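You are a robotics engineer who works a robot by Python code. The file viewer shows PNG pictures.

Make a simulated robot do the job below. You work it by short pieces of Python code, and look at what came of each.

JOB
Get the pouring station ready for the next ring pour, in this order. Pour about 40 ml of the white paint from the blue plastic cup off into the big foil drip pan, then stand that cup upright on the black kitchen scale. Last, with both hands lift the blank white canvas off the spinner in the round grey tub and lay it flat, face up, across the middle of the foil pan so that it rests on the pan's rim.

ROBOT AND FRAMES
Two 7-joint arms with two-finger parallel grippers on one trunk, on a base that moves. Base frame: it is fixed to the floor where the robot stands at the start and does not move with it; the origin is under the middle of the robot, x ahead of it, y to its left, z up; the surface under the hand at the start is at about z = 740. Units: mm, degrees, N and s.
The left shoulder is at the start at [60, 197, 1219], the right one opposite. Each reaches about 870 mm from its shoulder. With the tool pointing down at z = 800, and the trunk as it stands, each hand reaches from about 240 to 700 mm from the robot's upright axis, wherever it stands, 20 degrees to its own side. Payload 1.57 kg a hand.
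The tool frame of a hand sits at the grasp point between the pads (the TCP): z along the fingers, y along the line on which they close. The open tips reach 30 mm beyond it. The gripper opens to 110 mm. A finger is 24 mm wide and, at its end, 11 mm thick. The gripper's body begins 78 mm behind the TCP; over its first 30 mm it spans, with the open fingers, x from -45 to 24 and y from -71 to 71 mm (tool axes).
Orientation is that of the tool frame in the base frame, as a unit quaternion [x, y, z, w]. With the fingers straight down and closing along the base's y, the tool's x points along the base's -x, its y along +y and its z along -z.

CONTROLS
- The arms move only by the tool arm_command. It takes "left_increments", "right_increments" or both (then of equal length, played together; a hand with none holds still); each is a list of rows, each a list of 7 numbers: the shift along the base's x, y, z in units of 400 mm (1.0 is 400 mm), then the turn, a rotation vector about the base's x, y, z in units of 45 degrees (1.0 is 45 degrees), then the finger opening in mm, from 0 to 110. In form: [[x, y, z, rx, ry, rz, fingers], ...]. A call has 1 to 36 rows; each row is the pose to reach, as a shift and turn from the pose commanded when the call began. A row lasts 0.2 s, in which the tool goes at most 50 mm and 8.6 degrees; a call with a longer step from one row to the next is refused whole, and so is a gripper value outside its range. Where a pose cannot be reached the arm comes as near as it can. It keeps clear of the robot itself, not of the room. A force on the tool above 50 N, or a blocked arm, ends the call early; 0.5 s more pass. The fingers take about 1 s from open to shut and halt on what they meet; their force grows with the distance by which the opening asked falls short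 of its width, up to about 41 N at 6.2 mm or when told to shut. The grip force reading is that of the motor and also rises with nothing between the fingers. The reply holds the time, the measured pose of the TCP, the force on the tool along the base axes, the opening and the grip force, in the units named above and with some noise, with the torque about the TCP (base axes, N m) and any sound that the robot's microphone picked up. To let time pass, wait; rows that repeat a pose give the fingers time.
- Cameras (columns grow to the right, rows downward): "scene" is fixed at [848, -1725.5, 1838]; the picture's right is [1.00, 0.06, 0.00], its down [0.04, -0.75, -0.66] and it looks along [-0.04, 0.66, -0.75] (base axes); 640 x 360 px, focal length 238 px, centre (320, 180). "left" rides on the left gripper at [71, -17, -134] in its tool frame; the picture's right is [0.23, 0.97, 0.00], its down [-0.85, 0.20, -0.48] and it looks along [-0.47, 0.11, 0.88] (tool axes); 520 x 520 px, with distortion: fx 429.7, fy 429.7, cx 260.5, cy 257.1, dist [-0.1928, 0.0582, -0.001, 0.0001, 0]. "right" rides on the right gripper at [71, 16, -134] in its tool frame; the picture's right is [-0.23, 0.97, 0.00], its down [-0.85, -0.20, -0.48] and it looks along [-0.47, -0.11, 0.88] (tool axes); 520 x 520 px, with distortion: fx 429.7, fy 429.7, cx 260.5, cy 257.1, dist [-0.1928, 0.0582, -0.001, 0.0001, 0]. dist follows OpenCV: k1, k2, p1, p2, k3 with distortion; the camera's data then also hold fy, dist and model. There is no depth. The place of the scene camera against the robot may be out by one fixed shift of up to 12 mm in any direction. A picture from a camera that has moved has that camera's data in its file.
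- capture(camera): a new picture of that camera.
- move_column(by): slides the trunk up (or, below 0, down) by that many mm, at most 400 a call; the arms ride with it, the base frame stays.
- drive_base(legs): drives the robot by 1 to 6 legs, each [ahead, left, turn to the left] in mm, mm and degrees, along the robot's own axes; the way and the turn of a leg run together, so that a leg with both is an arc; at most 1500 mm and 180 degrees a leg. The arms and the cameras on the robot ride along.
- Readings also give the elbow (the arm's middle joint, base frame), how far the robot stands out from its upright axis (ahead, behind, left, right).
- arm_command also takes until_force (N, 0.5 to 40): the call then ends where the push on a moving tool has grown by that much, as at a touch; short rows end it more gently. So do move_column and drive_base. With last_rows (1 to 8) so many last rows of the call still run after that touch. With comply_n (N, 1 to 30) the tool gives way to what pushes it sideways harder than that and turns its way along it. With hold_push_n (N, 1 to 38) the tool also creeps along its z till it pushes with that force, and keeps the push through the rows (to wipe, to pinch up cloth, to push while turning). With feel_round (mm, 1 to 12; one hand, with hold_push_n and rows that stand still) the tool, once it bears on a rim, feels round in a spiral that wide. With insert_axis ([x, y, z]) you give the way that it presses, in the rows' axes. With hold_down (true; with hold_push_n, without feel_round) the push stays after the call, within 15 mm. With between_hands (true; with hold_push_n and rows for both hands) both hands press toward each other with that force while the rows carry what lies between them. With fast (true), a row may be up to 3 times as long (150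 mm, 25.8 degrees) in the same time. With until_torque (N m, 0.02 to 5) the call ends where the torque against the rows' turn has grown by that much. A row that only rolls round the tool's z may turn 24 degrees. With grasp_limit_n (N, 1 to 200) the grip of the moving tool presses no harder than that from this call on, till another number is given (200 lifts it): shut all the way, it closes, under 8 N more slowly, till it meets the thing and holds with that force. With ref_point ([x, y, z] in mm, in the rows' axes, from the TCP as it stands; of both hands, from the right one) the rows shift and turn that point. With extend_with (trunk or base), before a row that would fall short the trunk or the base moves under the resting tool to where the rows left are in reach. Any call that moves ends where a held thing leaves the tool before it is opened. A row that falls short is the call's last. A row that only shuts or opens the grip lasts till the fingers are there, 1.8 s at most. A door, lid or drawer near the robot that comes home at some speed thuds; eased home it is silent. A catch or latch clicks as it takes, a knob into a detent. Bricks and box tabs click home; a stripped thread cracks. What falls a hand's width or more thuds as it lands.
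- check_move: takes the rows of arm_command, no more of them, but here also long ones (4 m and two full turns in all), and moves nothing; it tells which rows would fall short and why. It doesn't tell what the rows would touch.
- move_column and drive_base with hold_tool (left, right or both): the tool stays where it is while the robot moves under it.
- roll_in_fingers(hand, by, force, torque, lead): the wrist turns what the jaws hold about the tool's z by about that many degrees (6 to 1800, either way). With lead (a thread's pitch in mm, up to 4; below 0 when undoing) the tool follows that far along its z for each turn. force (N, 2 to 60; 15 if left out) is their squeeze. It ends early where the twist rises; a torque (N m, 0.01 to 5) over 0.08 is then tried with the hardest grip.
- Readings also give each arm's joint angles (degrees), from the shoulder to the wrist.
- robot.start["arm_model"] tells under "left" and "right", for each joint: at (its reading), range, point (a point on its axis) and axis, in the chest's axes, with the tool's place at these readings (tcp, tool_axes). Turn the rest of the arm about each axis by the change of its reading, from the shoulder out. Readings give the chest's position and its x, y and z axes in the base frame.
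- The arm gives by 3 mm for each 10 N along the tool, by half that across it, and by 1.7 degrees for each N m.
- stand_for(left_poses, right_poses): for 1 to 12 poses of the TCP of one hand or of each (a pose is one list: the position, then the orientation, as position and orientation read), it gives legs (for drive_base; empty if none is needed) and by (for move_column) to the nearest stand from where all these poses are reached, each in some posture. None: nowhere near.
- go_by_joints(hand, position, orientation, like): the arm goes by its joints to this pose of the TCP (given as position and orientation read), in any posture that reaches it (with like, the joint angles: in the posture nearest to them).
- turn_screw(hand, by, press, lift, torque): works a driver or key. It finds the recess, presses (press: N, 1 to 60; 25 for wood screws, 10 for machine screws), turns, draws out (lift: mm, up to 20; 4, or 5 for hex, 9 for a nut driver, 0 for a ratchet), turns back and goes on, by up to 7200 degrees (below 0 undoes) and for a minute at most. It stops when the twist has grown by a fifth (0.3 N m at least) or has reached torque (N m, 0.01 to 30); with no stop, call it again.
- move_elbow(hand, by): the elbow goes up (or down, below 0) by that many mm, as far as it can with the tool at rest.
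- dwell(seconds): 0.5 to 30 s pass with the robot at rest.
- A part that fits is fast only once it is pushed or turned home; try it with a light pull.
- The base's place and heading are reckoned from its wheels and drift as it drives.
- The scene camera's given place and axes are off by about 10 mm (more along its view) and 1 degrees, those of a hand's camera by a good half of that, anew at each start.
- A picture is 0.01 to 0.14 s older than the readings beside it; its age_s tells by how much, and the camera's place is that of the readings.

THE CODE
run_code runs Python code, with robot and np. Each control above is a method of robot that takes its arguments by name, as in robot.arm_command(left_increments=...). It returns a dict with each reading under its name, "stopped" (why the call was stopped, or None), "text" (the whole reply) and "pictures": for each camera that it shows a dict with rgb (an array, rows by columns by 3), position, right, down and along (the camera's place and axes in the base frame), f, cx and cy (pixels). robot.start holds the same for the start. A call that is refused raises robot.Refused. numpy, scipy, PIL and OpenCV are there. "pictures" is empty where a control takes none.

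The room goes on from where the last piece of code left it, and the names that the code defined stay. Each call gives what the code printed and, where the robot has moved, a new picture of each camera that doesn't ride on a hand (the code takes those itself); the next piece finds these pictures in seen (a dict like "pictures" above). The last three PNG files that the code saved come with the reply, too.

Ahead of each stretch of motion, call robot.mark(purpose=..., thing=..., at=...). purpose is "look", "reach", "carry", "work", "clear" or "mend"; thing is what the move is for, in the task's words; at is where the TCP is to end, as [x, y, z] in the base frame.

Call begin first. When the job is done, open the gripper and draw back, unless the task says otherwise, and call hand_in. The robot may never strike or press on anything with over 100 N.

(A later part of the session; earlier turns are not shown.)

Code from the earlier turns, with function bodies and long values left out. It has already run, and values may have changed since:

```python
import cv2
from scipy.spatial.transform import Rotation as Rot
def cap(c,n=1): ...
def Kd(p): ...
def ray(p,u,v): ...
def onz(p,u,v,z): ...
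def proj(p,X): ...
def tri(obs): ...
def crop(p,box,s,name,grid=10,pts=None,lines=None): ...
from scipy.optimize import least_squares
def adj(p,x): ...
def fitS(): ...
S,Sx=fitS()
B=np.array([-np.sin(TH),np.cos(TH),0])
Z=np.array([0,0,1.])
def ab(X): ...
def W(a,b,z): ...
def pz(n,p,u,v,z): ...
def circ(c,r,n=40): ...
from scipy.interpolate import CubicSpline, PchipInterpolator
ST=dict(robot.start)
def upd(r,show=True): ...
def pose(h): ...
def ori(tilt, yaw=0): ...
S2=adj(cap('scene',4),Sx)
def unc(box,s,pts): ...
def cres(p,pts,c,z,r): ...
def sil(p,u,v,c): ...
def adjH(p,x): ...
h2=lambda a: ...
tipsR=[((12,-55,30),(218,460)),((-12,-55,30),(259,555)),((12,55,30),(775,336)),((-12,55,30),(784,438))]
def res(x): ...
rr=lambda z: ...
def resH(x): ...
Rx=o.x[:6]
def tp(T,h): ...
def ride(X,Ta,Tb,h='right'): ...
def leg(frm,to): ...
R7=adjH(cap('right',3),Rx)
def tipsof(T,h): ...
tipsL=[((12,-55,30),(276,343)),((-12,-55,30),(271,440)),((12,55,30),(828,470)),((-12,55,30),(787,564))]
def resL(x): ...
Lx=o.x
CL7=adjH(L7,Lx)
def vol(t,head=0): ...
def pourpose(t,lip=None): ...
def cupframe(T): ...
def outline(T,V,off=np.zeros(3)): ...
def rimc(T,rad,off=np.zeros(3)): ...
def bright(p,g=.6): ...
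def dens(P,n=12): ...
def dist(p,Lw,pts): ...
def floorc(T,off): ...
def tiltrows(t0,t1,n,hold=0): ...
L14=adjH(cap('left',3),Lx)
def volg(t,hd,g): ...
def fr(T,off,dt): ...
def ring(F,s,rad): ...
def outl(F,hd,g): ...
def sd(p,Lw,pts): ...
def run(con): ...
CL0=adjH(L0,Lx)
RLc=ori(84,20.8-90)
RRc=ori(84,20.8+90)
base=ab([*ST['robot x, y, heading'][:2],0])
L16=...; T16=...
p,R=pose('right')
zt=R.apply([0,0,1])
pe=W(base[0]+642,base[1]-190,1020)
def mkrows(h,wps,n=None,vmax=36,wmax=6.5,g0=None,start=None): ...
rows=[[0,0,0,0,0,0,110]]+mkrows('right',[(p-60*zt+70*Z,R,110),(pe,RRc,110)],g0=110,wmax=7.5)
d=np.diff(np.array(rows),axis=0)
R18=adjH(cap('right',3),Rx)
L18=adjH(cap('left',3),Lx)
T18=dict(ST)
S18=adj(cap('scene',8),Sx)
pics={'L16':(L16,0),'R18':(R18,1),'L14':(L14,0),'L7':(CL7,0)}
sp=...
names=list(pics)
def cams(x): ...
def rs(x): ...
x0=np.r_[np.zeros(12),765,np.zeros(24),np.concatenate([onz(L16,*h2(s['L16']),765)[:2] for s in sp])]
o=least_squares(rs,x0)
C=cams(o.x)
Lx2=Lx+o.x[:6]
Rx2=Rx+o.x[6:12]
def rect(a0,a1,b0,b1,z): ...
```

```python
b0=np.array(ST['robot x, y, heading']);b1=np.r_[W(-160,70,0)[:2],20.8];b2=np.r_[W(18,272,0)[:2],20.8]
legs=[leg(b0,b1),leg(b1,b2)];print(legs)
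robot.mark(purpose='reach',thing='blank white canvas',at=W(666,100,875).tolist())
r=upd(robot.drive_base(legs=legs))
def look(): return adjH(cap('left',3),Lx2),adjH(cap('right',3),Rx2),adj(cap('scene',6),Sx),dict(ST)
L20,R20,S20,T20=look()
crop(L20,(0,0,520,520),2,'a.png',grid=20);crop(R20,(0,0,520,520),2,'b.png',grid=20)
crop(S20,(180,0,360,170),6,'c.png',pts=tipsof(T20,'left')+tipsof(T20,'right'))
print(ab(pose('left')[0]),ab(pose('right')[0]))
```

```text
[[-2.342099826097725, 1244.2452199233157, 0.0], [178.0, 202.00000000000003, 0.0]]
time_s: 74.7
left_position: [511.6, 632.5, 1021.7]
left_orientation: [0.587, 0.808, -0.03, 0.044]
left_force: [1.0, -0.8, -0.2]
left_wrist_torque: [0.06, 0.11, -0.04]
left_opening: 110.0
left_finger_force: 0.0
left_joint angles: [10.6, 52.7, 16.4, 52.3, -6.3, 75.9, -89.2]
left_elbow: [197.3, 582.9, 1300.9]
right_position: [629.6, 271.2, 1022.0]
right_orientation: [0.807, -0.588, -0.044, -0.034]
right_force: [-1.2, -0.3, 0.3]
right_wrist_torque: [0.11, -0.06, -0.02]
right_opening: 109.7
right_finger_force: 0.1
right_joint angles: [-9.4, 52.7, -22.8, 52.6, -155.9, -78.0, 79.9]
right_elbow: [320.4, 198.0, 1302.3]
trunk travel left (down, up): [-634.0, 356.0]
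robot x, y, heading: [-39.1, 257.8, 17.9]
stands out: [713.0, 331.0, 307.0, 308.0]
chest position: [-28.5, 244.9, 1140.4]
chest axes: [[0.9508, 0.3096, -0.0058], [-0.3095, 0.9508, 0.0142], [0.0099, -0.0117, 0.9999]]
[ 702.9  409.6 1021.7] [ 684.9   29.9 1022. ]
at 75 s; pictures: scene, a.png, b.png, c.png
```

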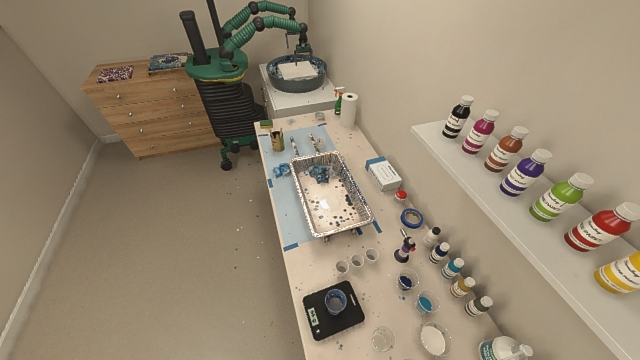

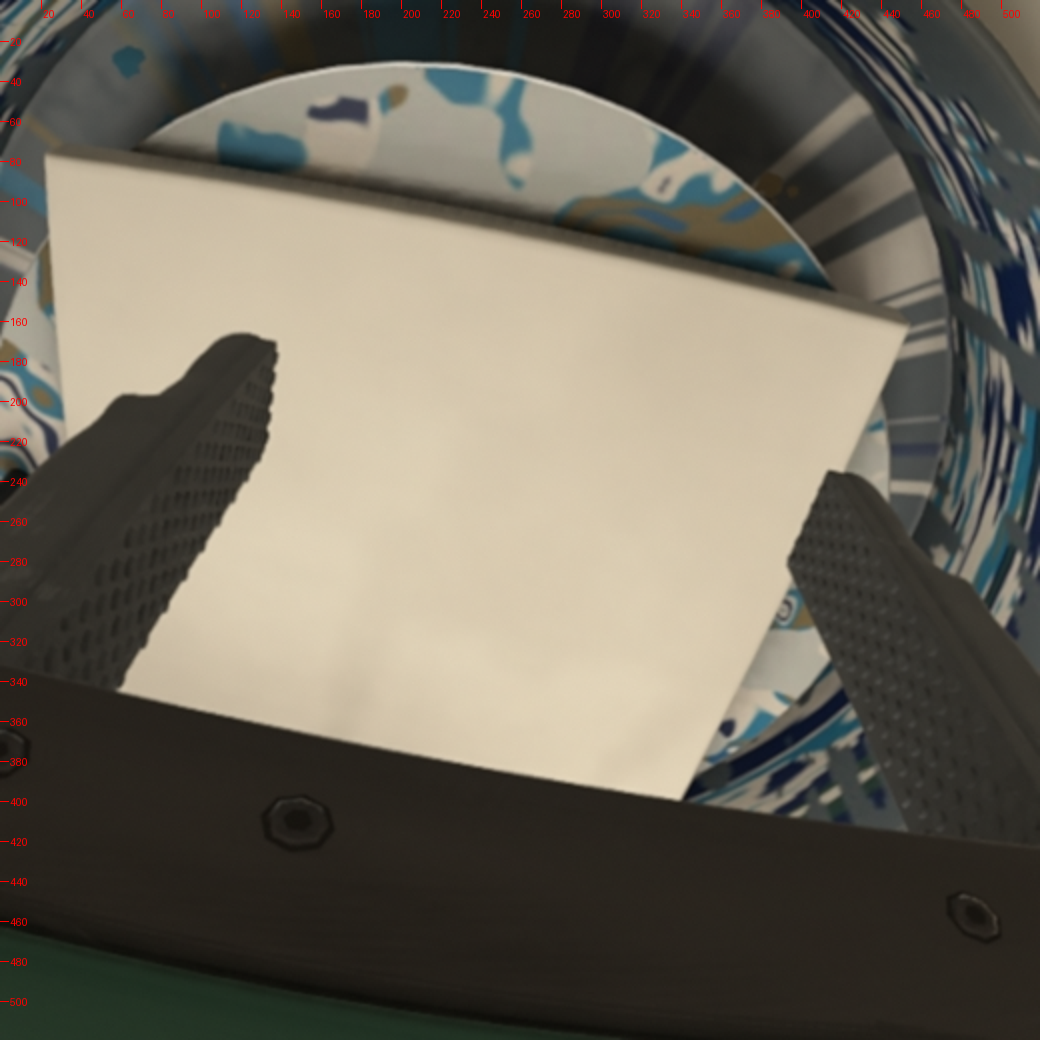

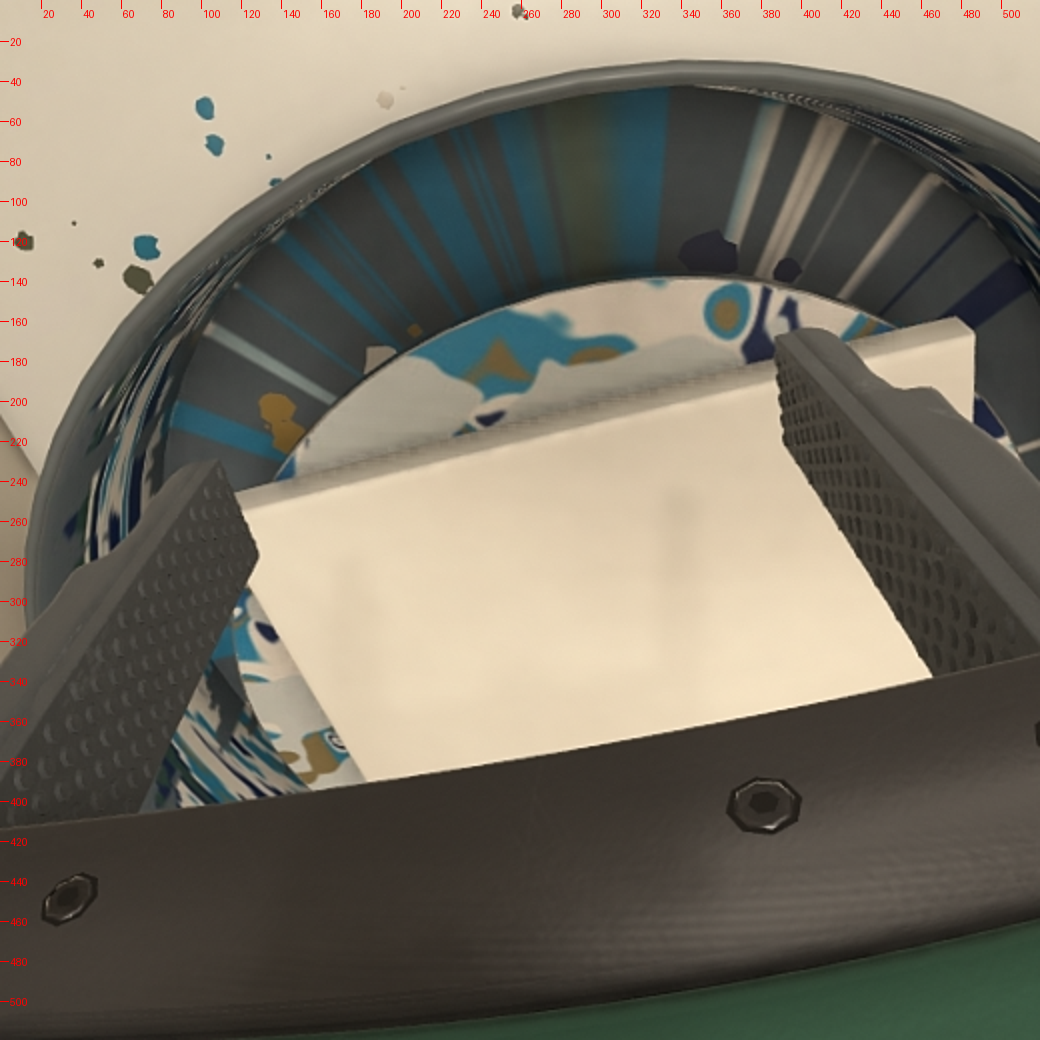

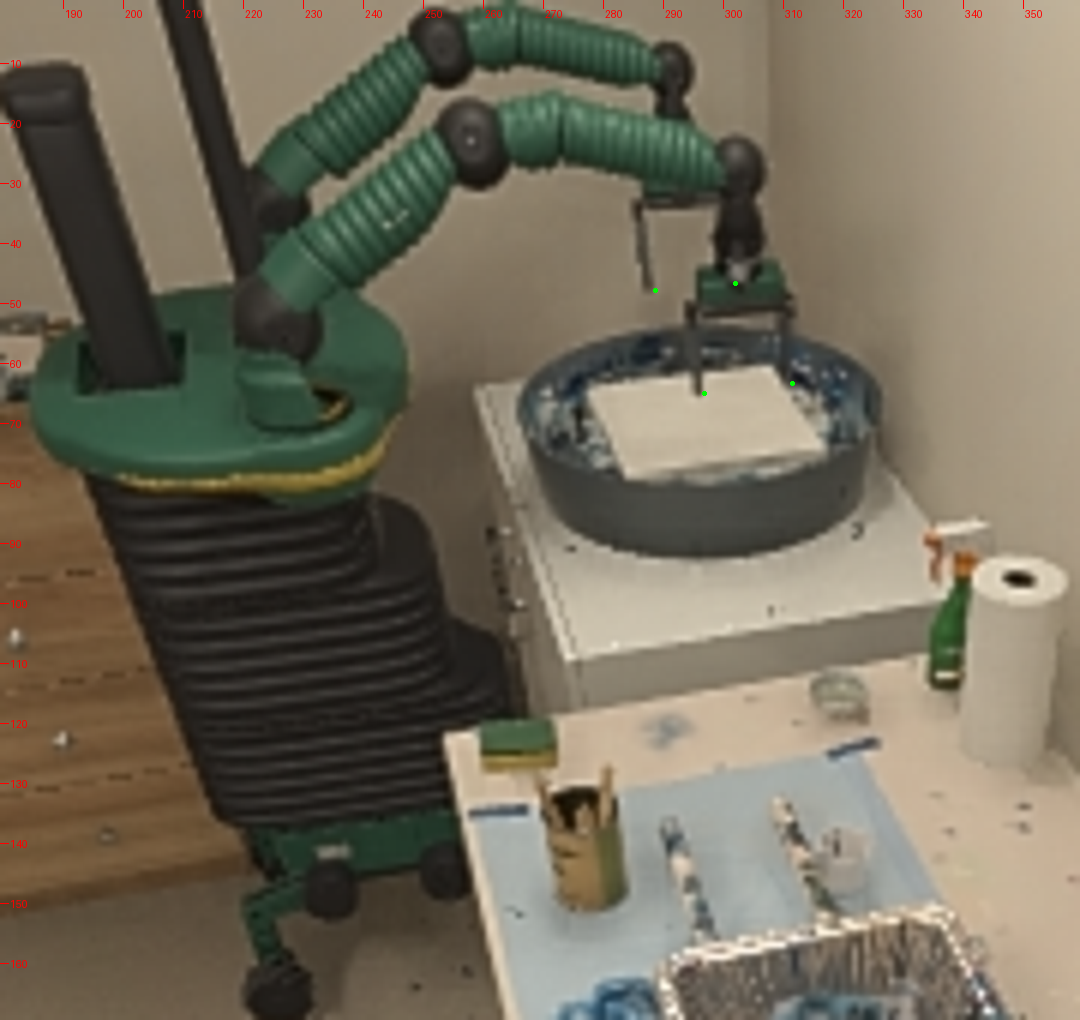

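```python
print(r['stopped'],list(r.keys()))
for h,pp_,pref,Tref in [('left',L20,L18,T18),('right',R20,R18,T18)]:
    q=adjH(cap(h,3),Lx if h=='left' else Rx);print(h,q['position'],ride(pref['position'],Tref,T20,h),pp_['position'])
r=upd(robot.dwell(seconds=0.5))
L21,R21,S21,T21=look()
print(np.abs(cv2.phaseCorrelate(cv2.cvtColor(R21['rgb'][:160],7).astype(float),cv2.cvtColor(R20['rgb'][:160],7).astype(float))[0]))
crop(L21,(0,0,520,520),2,'a.png',grid=20);crop(R21,(0,0,520,520),2,'b.png',grid=20)
```

```text
None ['stopped', 'text', 'time_s', 'left_position', 'left_orientation', 'left_force', 'left_wrist_torque', 'left_opening', 'left_finger_force', 'left_joint angles', 'left_elbow', 'right_position', 'right_orientation', 'right_force', 'right_wrist_torque', 'right_opening', 'right_finger_force', 'right_joint angles', 'right_elbow', 'trunk travel left (down, up)', 'robot x, y, heading', 'stands out', 'chest position', 'chest axes', 'pictures']
left [ 465.6  708.7 1144. ] [ 464.2  708.3 1144.4] [ 467.1  705.7 1144.2]
right [ 635.1  183.8 1142.6] [ 633.9  185.  1143.9] [ 636.3  184.  1142.6]
time_s: 75.2
left_position: [514.5, 635.1, 1019.6]
left_orientation: [0.589, 0.807, -0.033, 0.044]
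left_force: [0.2, 0.2, 0.1]
left_mean force: [0.16, 0.11, 0.48]
left_wrist_torque: [-0.01, 0.06, 0.03]
left_opening: 110.0
left_finger_force: 0.0
left_joint angles: [9.8, 52.7, 16.3, 51.9, -6.5, 76.3, -88.4]
left_elbow: [201.6, 580.3, 1299.4]
right_position: [632.6, 271.9, 1021.6]
right_orientation: [0.807, -0.588, -0.043, -0.032]
right_force: [1.1, 0.4, 0.6]
right_mean force: [-0.15, 0.3, -0.06]
right_wrist_torque: [-0.04, 0.01, -0.01]
right_opening: 109.7
right_finger_force: 0.0
right_joint angles: [-8.5, 52.9, -22.7, 52.3, -155.6, -78.2, 79.2]
right_elbow: [325.8, 195.2, 1302.2]
trunk travel left (down, up): [-634.0, 356.0]
robot x, y, heading: [-38.2, 255.9, 17.8]
stands out: [714.0, 330.0, 302.0, 305.0]
chest position: [-28.0, 253.6, 1139.4]
chest axes: [[0.9509, 0.3093, -0.0068], [-0.3093, 0.9509, 0.0057], [0.0082, -0.0033, 1.0]]
[2.4 3.7]
at 75 s; pictures: scene, a.png, b.png
```

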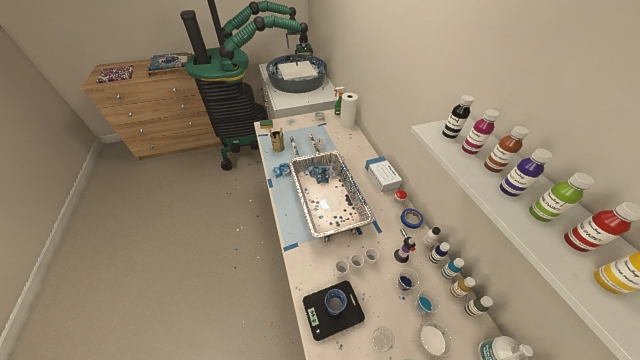

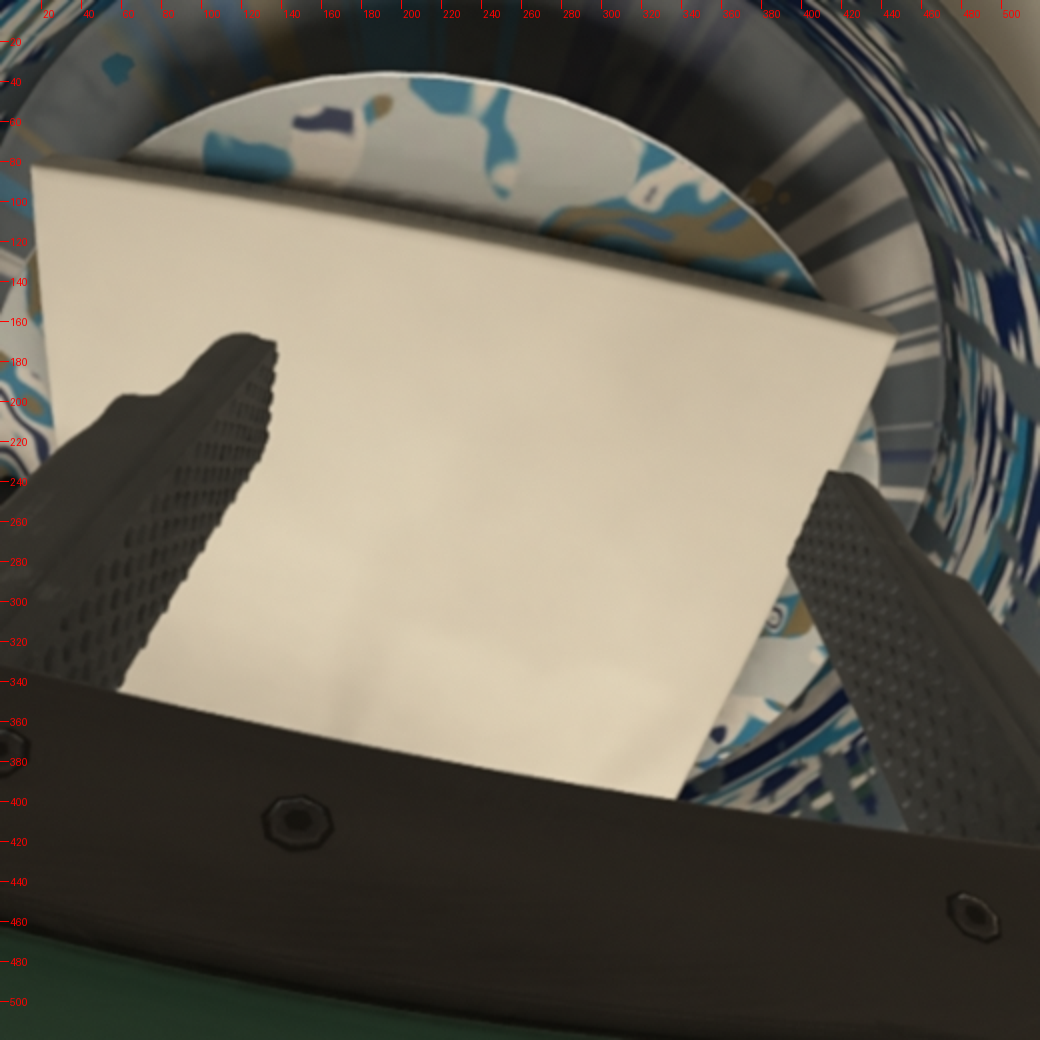

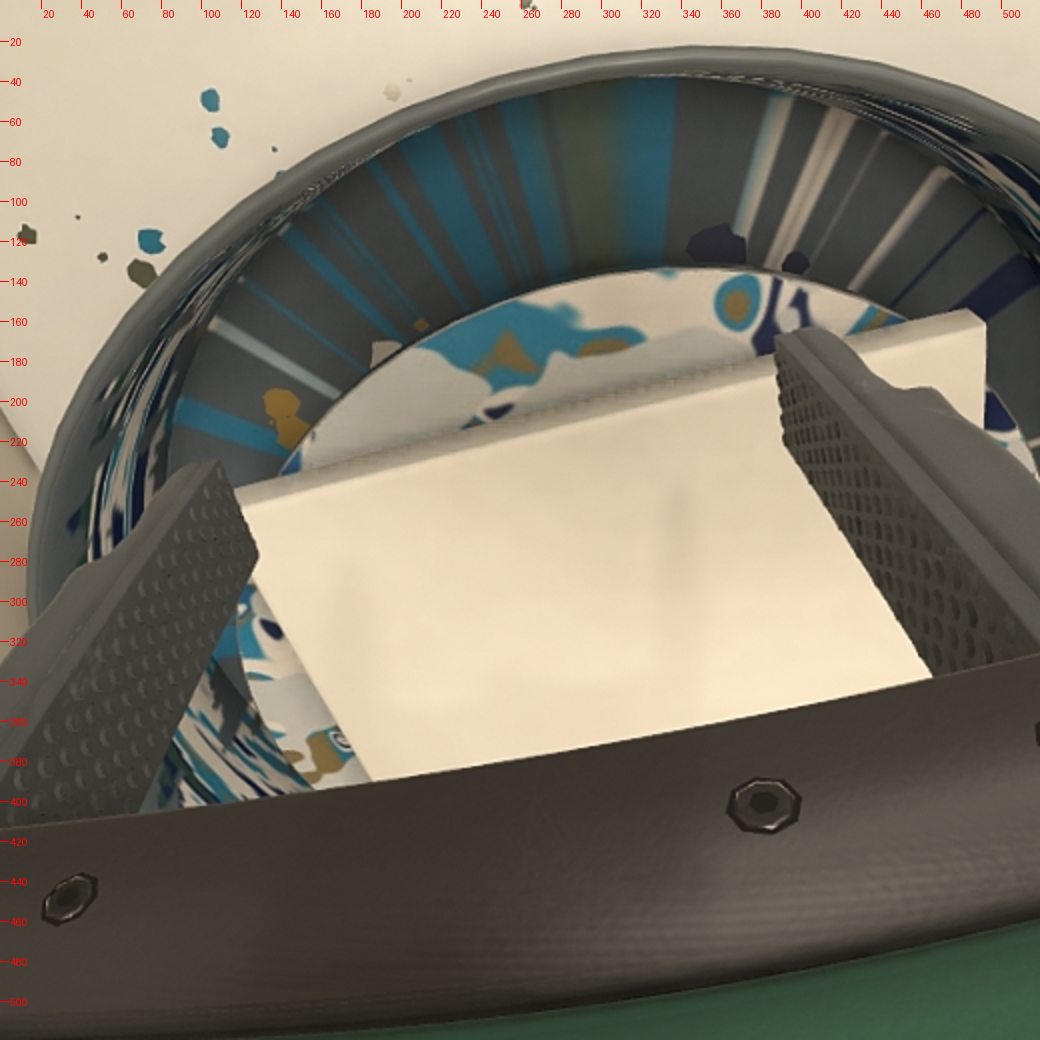

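```python
for a,b in [((774,617),(342,739)),((719,735),(271,629))]:
    X,e=tri([(L21,*h2(a)),(R21,*h2(b))]);print(ab(X),e)
for a,b in [((783,609),(337,740)),((727,728),(267,631))]:
    X,e=tri([(L20,*h2(a)),(R20,*h2(b))]);print(ab(X),e)
eL=[(L21,[(33,166),(300,203),(600,270),(895,337)],1,1),(L21,[(36,220),(45,330),(56,435)],0,-1),(L21,[(880,374),(840,460),(778,592),(682,790)],0,1),
(R21,[(250,506),(500,447),(760,381),(880,350),(985,325)],1,-1),(R21,[(986,335),(984,420)],0,-1),(R21,[(255,587),(310,678),(370,775)],0,1)]
def fitsq(E,x0,size=None):
    def rs(x):
        out=[];c,s=np.cos(np.radians(x[3])),np.sin(np.radians(x[3]))
        for p,pts,k,sg in E:
            for a in pts:
                d=ab(onz(p,*h2(a),x[2]))[:2]-x[:2];d=[c*d[0]+s*d[1],-s*d[0]+c*d[1]];out.append(d[k]-sg*x[4]/2)
        return np.r_[out,0 if size is None else 10*(x[4]-size)]
    o=least_squares(rs,x0);print(np.round(o.x,2).tolist(),o.fun);return o.x
CV=fitsq(eL,[667,272,858,0,305])
for p,t,b in [(R21,(986,325),(969,309)),(L21,(897,337),(884,322)),(L21,(31,166),(47,155))]:
    X=onz(p,*h2(t),CV[2]);print(X[2]-sil(p,*h2(b),X[:2])[0])
```

```text
[844.6 257.  845.4] [np.float64(0.12239325197503849), np.float64(0.12239325197504357)]
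[844.9 174.2 846.9] [np.float64(0.023851420687877715), np.float64(0.02385142068803997)]
[844.7 259.4 844.3] [np.float64(0.42407681798760427), np.float64(0.42407681798781394)]
[844.8 176.9 845.4] [np.float64(0.7354931006101617), np.float64(0.7354931006102579)]
[679.06, 255.53, 862.77, -0.88, 306.42] [ 0.8  1.9 -1.5 -1.1  0.2 -0.1 -0.4 -0.  -0.5 -0.5  1.2 -0.6  1.4  0.5 -0.6 -0.8  0.3  0.1  0.6 -0.1 -0.6  0. ]
14.785997080024572
14.091500271273844
12.160727281385107
at 75 s; pictures: none, as the robot has not moved
```

```python
def handposes(cv,gap,z):
    Ry=Rot.from_euler('z',cv[3],degrees=True);c=W(cv[0],cv[1],z);b=Ry.apply(B);d=153+15+gap
    return (c+d*b,Ry*RLc),(c-d*b,Ry*RRc)
(pl,Rl),(pr,Rr)=handposes(CV,11,905)
n=9
rl_=mkrows('left',[(pl,Rl,110)],n=n);rr_=mkrows('right',[(pr,Rr,110)],n=n,g0=110)
c=robot.check_move(left_increments=rl_,right_increments=rr_);print(c['text'])
if 'every row' in c['text']:
    robot.mark(purpose='reach',thing='blank white canvas',at=handposes(CV,0,879)[1][0].tolist())
    r=upd(robot.arm_command(left_increments=rl_,right_increments=rr_))
    L22,R22,S22,T22=look()
    def sq(cv,z=None):
        Ry=Rot.from_euler('z',cv[3],degrees=True);h=cv[4]/2;return W(cv[0],cv[1],cv[2] if z is None else z)+Ry.apply(dens(rect(-h,h,-h,h,0))[::100])
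    crop(L22,(0,0,520,520),2,'a.png',grid=20,lines=[sq(CV)]);crop(R22,(0,0,520,520),2,'b.png',grid=20,lines=[sq(CV)])
    print(ab(pl),ab(pose('left')[0]),ab(pr),ab(pose('right')[0]))
```

```text
every row is in reach
time_s: 78.0
left_position: [478.8, 647.1, 904.4]
left_orientation: [0.573, 0.818, -0.03, 0.043]
left_force: [-0.3, 0.0, -0.5]
left_wrist_torque: [-0.01, -0.03, 0.01]
left_opening: 110.0
left_finger_force: 0.0
left_joint angles: [13.5, 55.0, 15.2, 70.4, -7.2, 55.8, -88.7]
left_elbow: [194.3, 599.9, 1291.9]
right_position: [599.4, 311.9, 904.4]
right_orientation: [0.816, -0.575, -0.043, -0.031]
right_force: [0.0, 0.2, 0.4]
right_wrist_torque: [0.01, 0.01, -0.03]
right_opening: 109.7
right_finger_force: 0.2
right_joint angles: [-20.3, 60.3, -32.3, 65.8, -142.2, -63.5, 72.5]
right_elbow: [316.5, 248.9, 1266.2]
left joints allow a turn about the tool's z of: [100.0, -290.0]
right joints allow a turn about the tool's z of: [100.0, -250.0]
trunk travel left (down, up): [-634.0, 356.0]
robot x, y, heading: [-38.6, 256.4, 17.8]
stands out: [695.0, 331.0, 320.0, 306.0]
chest position: [-29.8, 250.4, 1139.2]
chest axes: [[0.9509, 0.3094, -0.0051], [-0.3094, 0.9509, 0.0081], [0.0074, -0.0062, 1.0]]
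[681.8 434.5 905. ] [677.4 434.9 904.4] [676.3  76.6 905. ] [671.1  78.7 904.4]
at 78 s; pictures: scene, a.png, b.png
```

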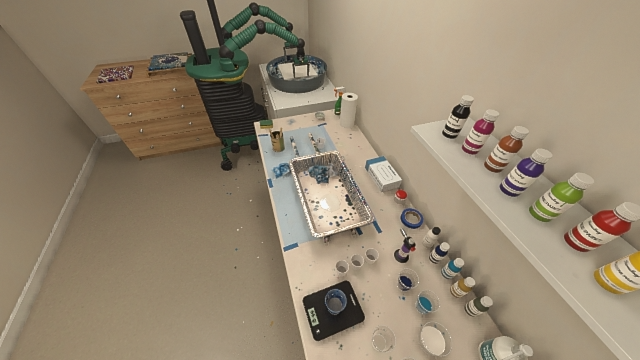

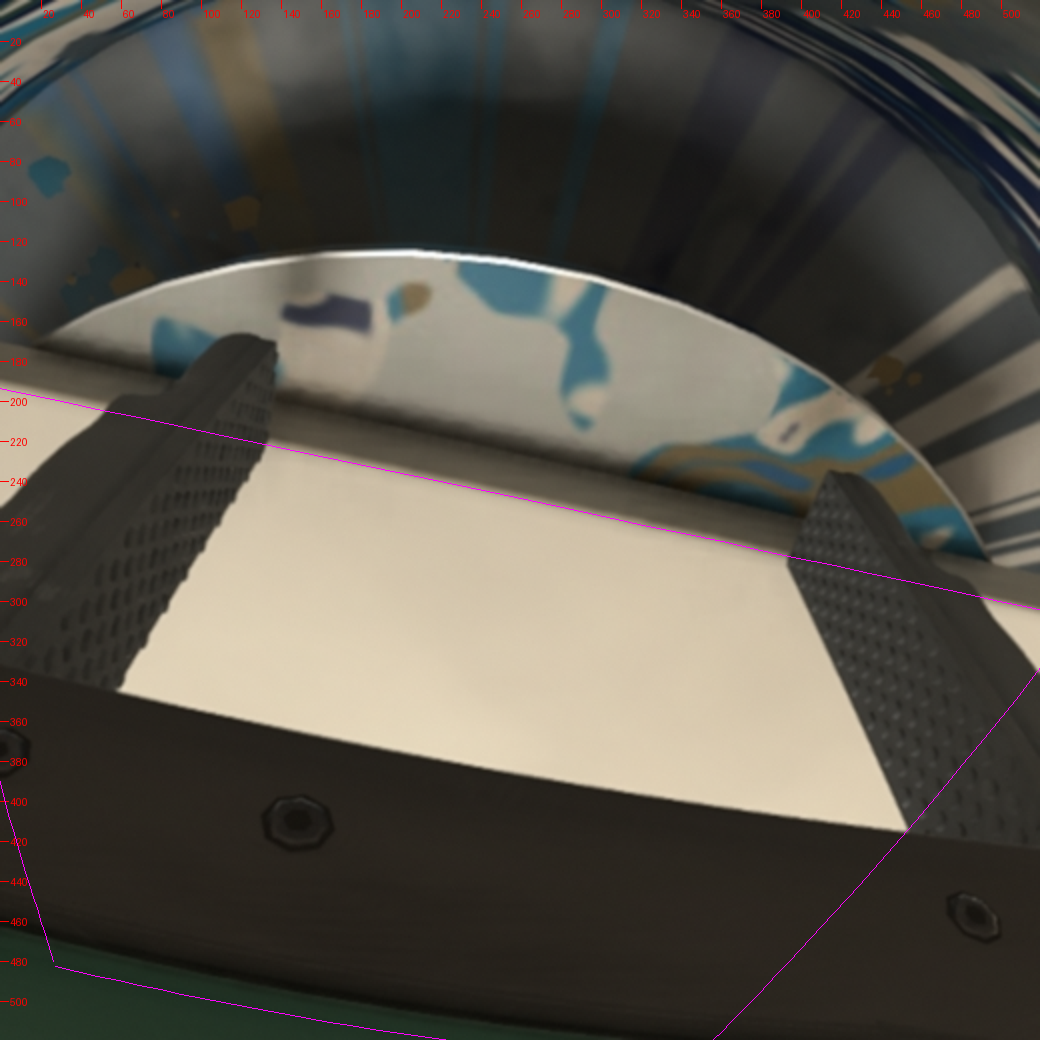

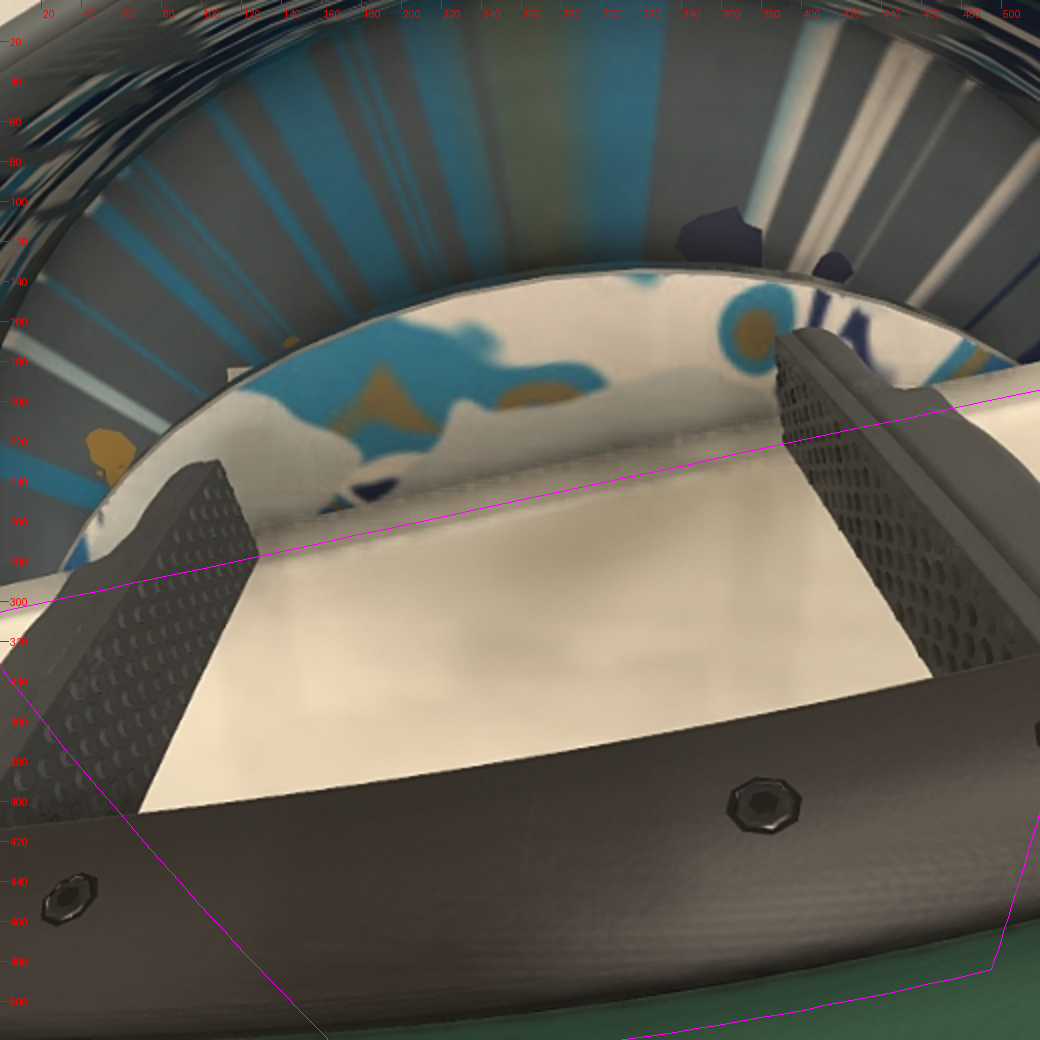

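```python
dl=pl-pose('left')[0];dr=pr-pose('right')[0];dl[2]=0;dr[2]=0
N=9;dz=-35.
def rws(d): 
    R_=[[*((d*min(1,i/4)+Z*dz*i/N)/400),0,0,0,110] for i in range(1,N+1)]
    return R_+[[*((d+Z*(dz+2))/400),0,0,0,110]]
r=upd(robot.arm_command(left_increments=rws(dl),right_increments=rws(dr),until_force=2.5,last_rows=1))
L23,R23,S23,T23=look()
crop(L23,(0,0,520,520),2,'a.png',grid=20,lines=[sq(CV)]);crop(R23,(0,0,520,520),2,'b.png',grid=20,lines=[sq(CV)])
print(ab(pl),ab(pose('left')[0]),ab(pr),ab(pose('right')[0]))
```

```text
time_s: 80.5
left_position: [483.5, 647.1, 874.6]
left_orientation: [0.573, 0.818, -0.03, 0.043]
left_force: [0.7, -0.2, 0.7]
left_wrist_torque: [0.01, 0.0, 0.0]
left_opening: 110.0
left_finger_force: 0.1
left_joint angles: [12.9, 59.0, 14.8, 68.7, -7.7, 53.6, -88.5]
left_elbow: [206.8, 605.1, 1267.6]
right_position: [605.6, 313.3, 872.1]
right_orientation: [0.816, -0.575, -0.043, -0.03]
right_force: [0.8, 0.4, 0.6]
right_wrist_torque: [-0.02, -0.01, 0.01]
right_opening: 109.7
right_finger_force: 0.0
right_joint angles: [-19.2, 64.5, -31.7, 63.3, -140.7, -61.8, 71.8]
right_elbow: [326.7, 251.8, 1242.6]
left joints allow a turn about the tool's z of: [100.0, -290.0]
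right joints allow a turn about the tool's z of: [100.0, -250.0]
trunk travel left (down, up): [-634.0, 356.0]
robot x, y, heading: [-39.3, 258.1, 18.3]
stands out: [700.0, 331.0, 319.0, 306.0]
chest position: [-30.9, 251.6, 1139.6]
chest axes: [[0.9508, 0.3098, -0.0048], [-0.3098, 0.9508, 0.0069], [0.0067, -0.0051, 1.0]]
stopped in row 10 (right hand): the force on the tool changed by as much as was asked; the commanded pose now lies on the row's line, as far along as the tool got
[681.8 434.5 905. ] [681.8 433.2 874.6] [676.3  76.6 905. ] [677.4  77.8 872.1]
at 81 s; pictures: scene, a.png, b.png
```

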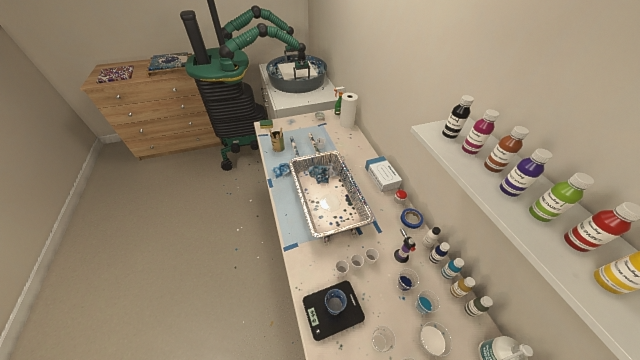

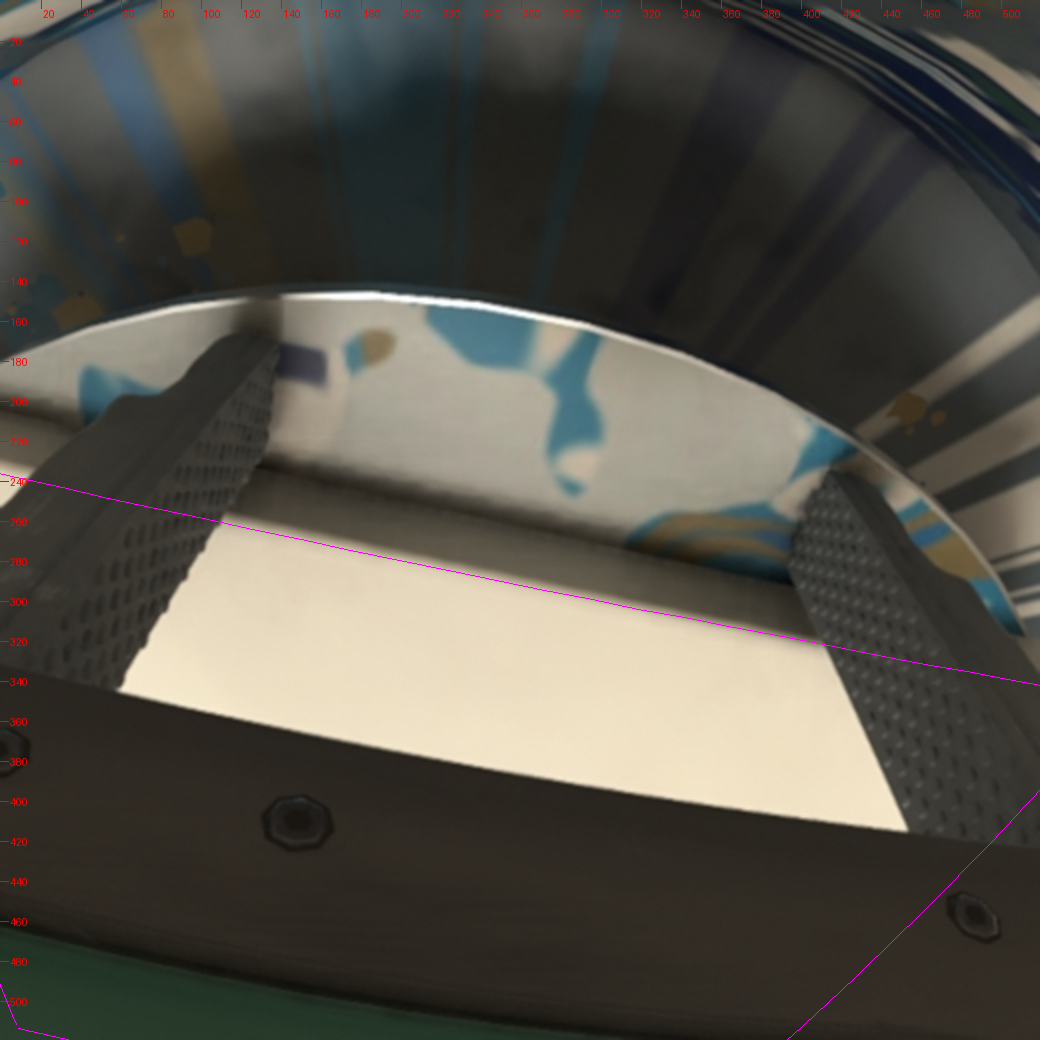

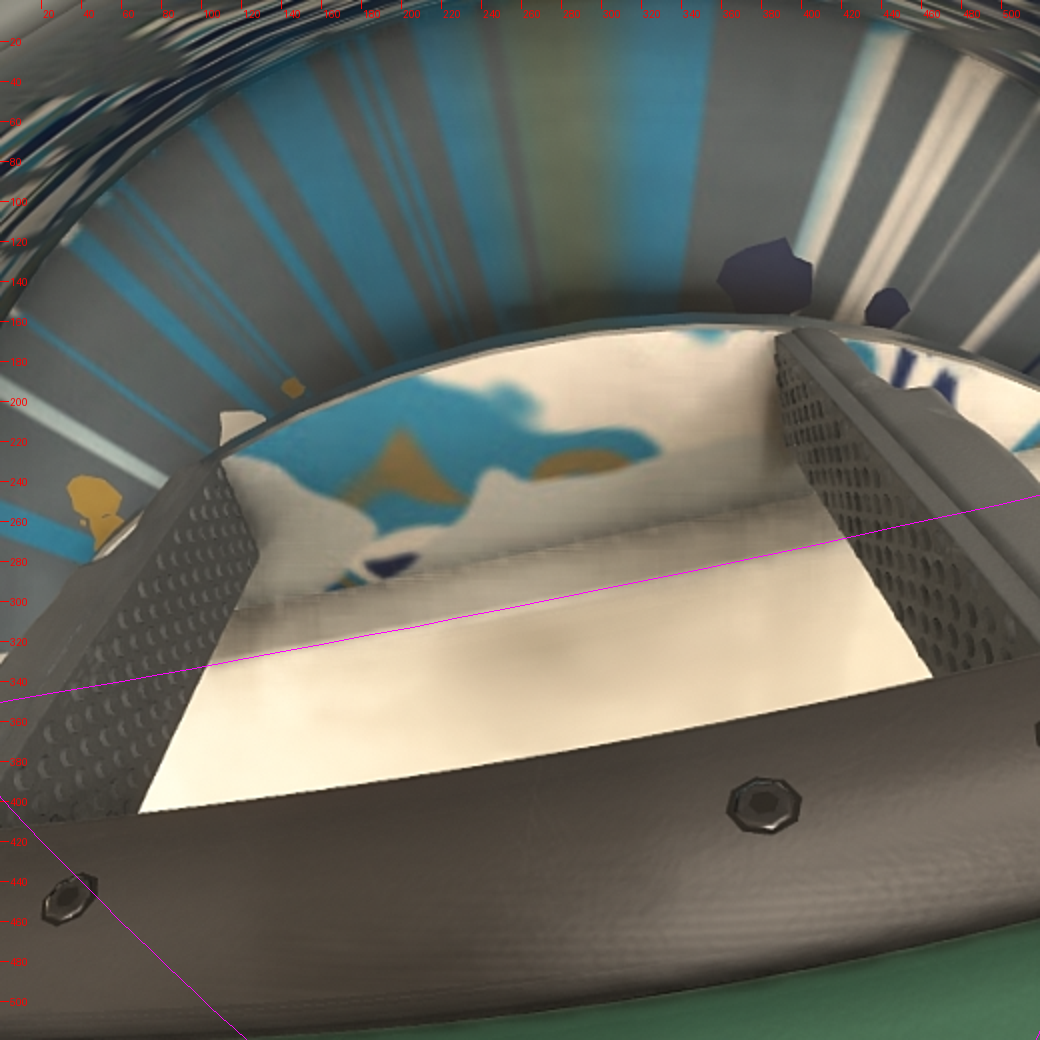

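```python
bb=Rot.from_euler('z',CV[3],degrees=True).apply(B)
def lin(d,n,hold=0,rot=np.zeros(3)): return [[*(np.array(d)*min(1,i/n)/400),*(np.array(rot)*min(1,i/n)/45),110] for i in range(1,n+hold+1)]
r=upd(robot.arm_command(left_increments=lin(-6*bb+1.0*Z,3),right_increments=lin(13*bb+2.5*Z,3)),False)
print(r['stopped'],ab(pose('left')[0]),ab(pose('right')[0]),r['left_force'],r['right_force'])
def mid(): return ((pose('left')[0]-pose('right')[0])/2).tolist()
r=upd(robot.arm_command(left_increments=lin([0,0,0],4),right_increments=lin([0,0,0],4),between_hands=True,hold_push_n=14,ref_point=mid()))
L24,R24,S24,T24=look()
crop(L24,(0,0,520,520),2,'a.png',grid=20,lines=[sq(CV)]);crop(R24,(0,0,520,520),2,'b.png',grid=20,lines=[sq(CV)])
print(ab(pose('left')[0]),ab(pose('right')[0]))
```

```text
None [683.7 427.6 875.4] [678.3  88.9 875.8] [0.2, -0.7, 0.9] [0.7, -0.3, 1.3]
time_s: 83.2
left_position: [486.1, 640.8, 875.3]
left_orientation: [0.573, 0.819, -0.022, 0.034]
left_force: [-4.4, 13.0, -0.3]
left_mean force: [-3.62, 9.04, 0.02]
left_wrist_torque: [0.4, 0.15, -0.04]
left_opening: 110.0
left_finger_force: 0.0
left_joint angles: [11.1, 58.5, 14.0, 69.1, -8.6, 53.2, -86.6]
left_elbow: [209.7, 595.6, 1267.6]
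right_position: [602.1, 326.6, 875.0]
right_orientation: [0.818, -0.573, -0.036, -0.026]
right_force: [5.5, -14.3, -0.2]
right_mean force: [3.32, -9.57, 0.13]
right_wrist_torque: [-0.42, -0.08, 0.09]
right_opening: 109.7
right_finger_force: 0.1
right_joint angles: [-21.2, 64.8, -32.5, 62.6, -141.0, -62.1, 73.8]
right_elbow: [321.5, 259.7, 1243.7]
left joints allow a turn about the tool's z of: [100.0, -290.0]
right joints allow a turn about the tool's z of: [80.0, -250.0]
trunk travel left (down, up): [-634.0, 356.0]
robot x, y, heading: [-39.3, 258.1, 18.3]
stands out: [701.0, 331.0, 308.0, 306.0]
chest position: [-30.8, 251.5, 1139.6]
chest axes: [[0.951, 0.3093, -0.0048], [-0.3093, 0.951, 0.007], [0.0068, -0.0052, 1.0]]
[682.  426.4 875.3] [678.8  91.5 875. ]
at 83 s; pictures: scene, a.png, b.png
```

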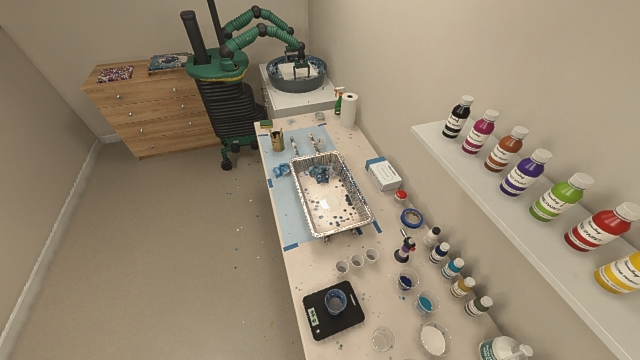

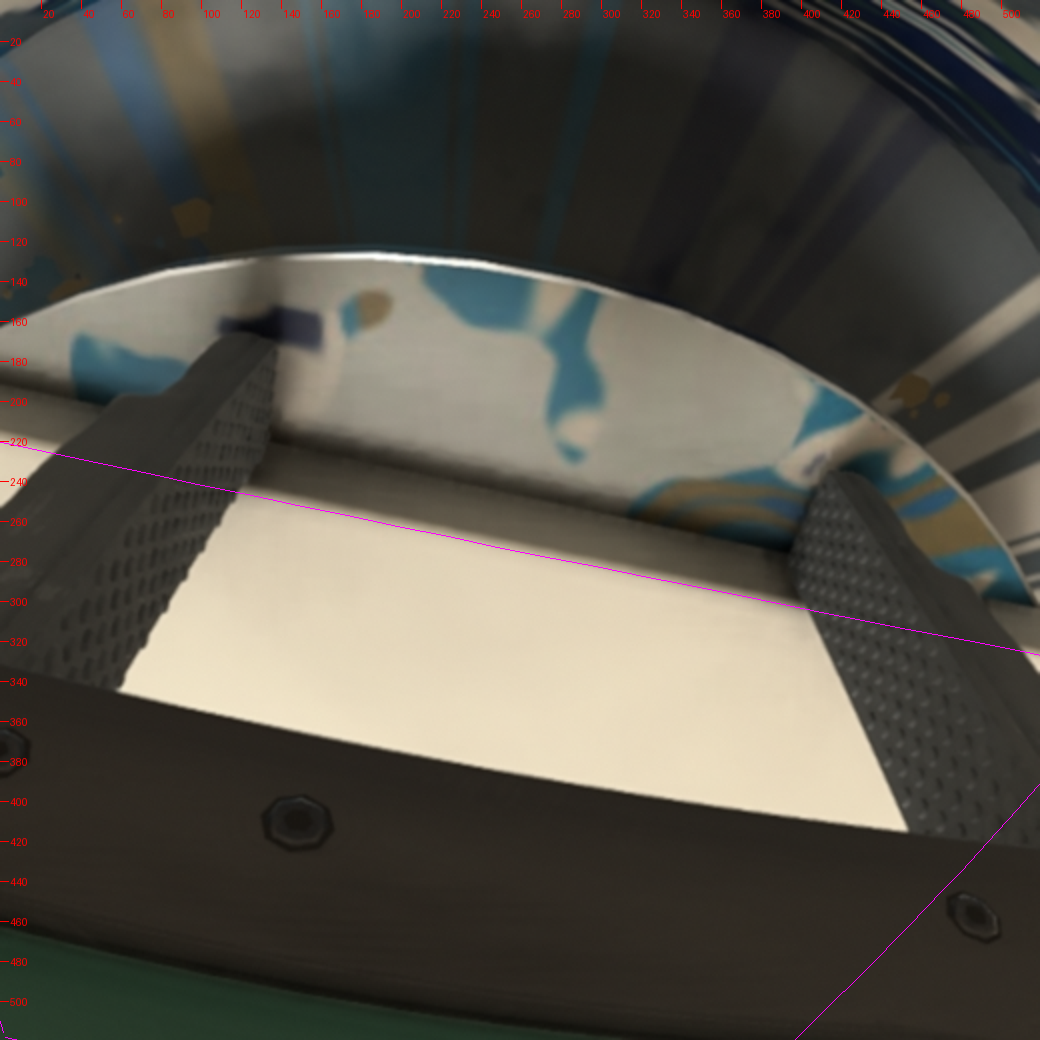

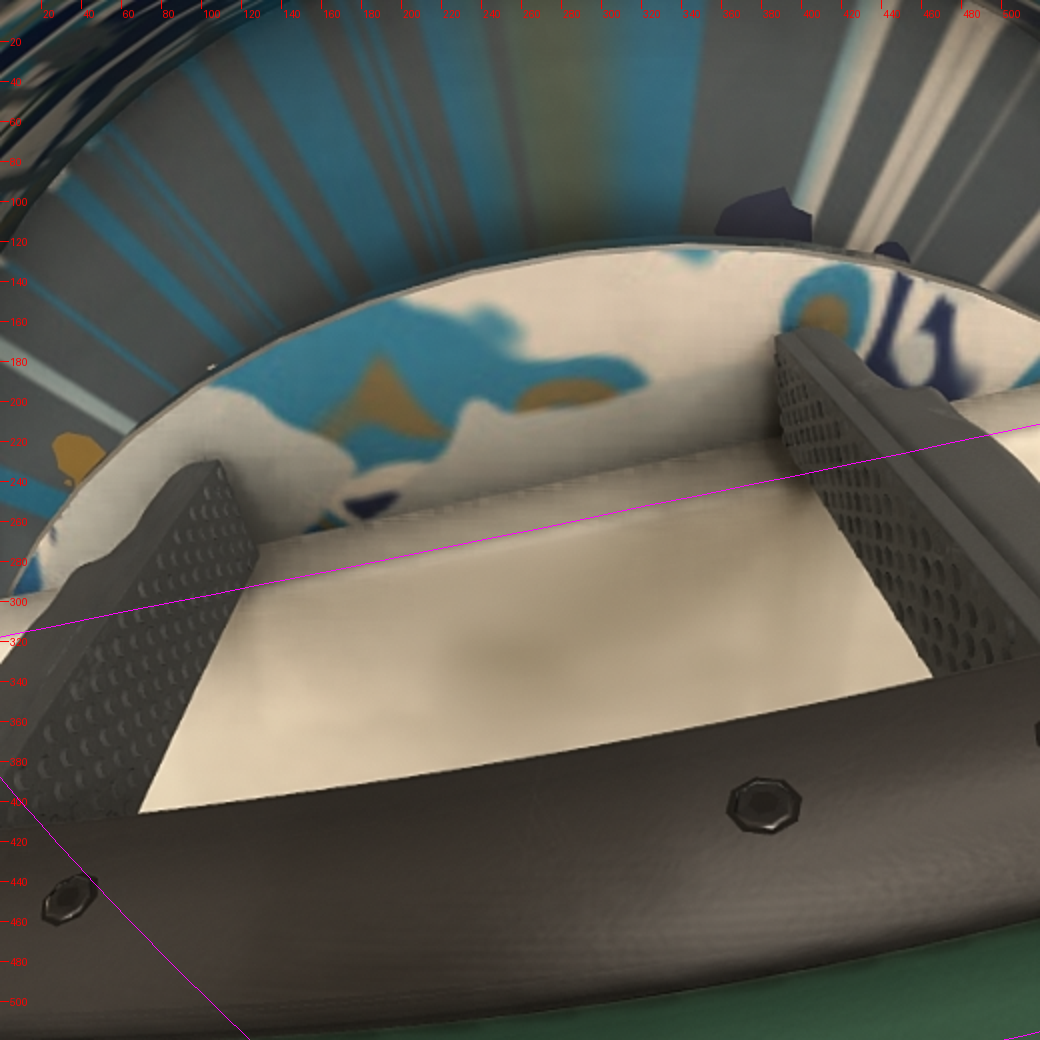

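```python
robot.mark(purpose='carry',thing='blank white canvas',at=(pose('right')[0]+125*Z).tolist())
def ease(d,n,rot=np.zeros(3)):
    k=np.arange(n)+.5;v=np.minimum(1,np.minimum(k,n-k)/min(3,n/2));u=np.cumsum(v)/v.sum()
    return [[*(np.array(d)*s/400),*(np.array(rot)*s/45),110] for s in u]
def both(rows,F=16,**k): return upd(robot.arm_command(left_increments=rows,right_increments=rows,between_hands=True,hold_push_n=F,ref_point=mid(),**k))
r=both(ease(20*Z,4))
L25,R25,S25,T25=look()
crop(L25,(0,0,520,520),2,'a.png',grid=20);crop(R25,(0,0,520,520),2,'b.png',grid=20)
print(ab(pose('left')[0]),ab(pose('right')[0]))
```

```text
time_s: 84.5
left_position: [490.8, 633.9, 894.7]
left_orientation: [0.574, 0.817, -0.026, 0.043]
left_force: [-0.3, -0.2, 0.2]
left_wrist_torque: [-0.01, -0.02, 0.02]
left_opening: 110.0
left_finger_force: 0.0
left_joint angles: [11.3, 56.4, 14.9, 69.2, -7.7, 55.1, -86.7]
left_elbow: [204.5, 592.9, 1279.1]
right_position: [598.8, 334.6, 895.4]
right_orientation: [0.819, -0.571, -0.044, -0.034]
right_force: [-1.0, -0.1, 0.4]
right_wrist_torque: [-0.02, 0.02, -0.04]
right_opening: 109.7
right_finger_force: 0.0
right_joint angles: [-21.8, 62.7, -32.8, 62.7, -140.8, -64.0, 74.0]
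right_elbow: [317.5, 260.2, 1259.9]
left joints allow a turn about the tool's z of: [100.0, -290.0]
right joints allow a turn about the tool's z of: [80.0, -250.0]
trunk travel left (down, up): [-634.0, 356.0]
robot x, y, heading: [-39.3, 258.1, 18.3]
stands out: [701.0, 331.0, 303.0, 306.0]
chest position: [-30.7, 251.7, 1139.6]
chest axes: [[0.9509, 0.3094, -0.005], [-0.3093, 0.9509, 0.0069], [0.0069, -0.005, 1.0]]
[683.9 418.3 894.7] [678.6 100.2 895.4]
at 85 s; pictures: scene, a.png, b.png
```

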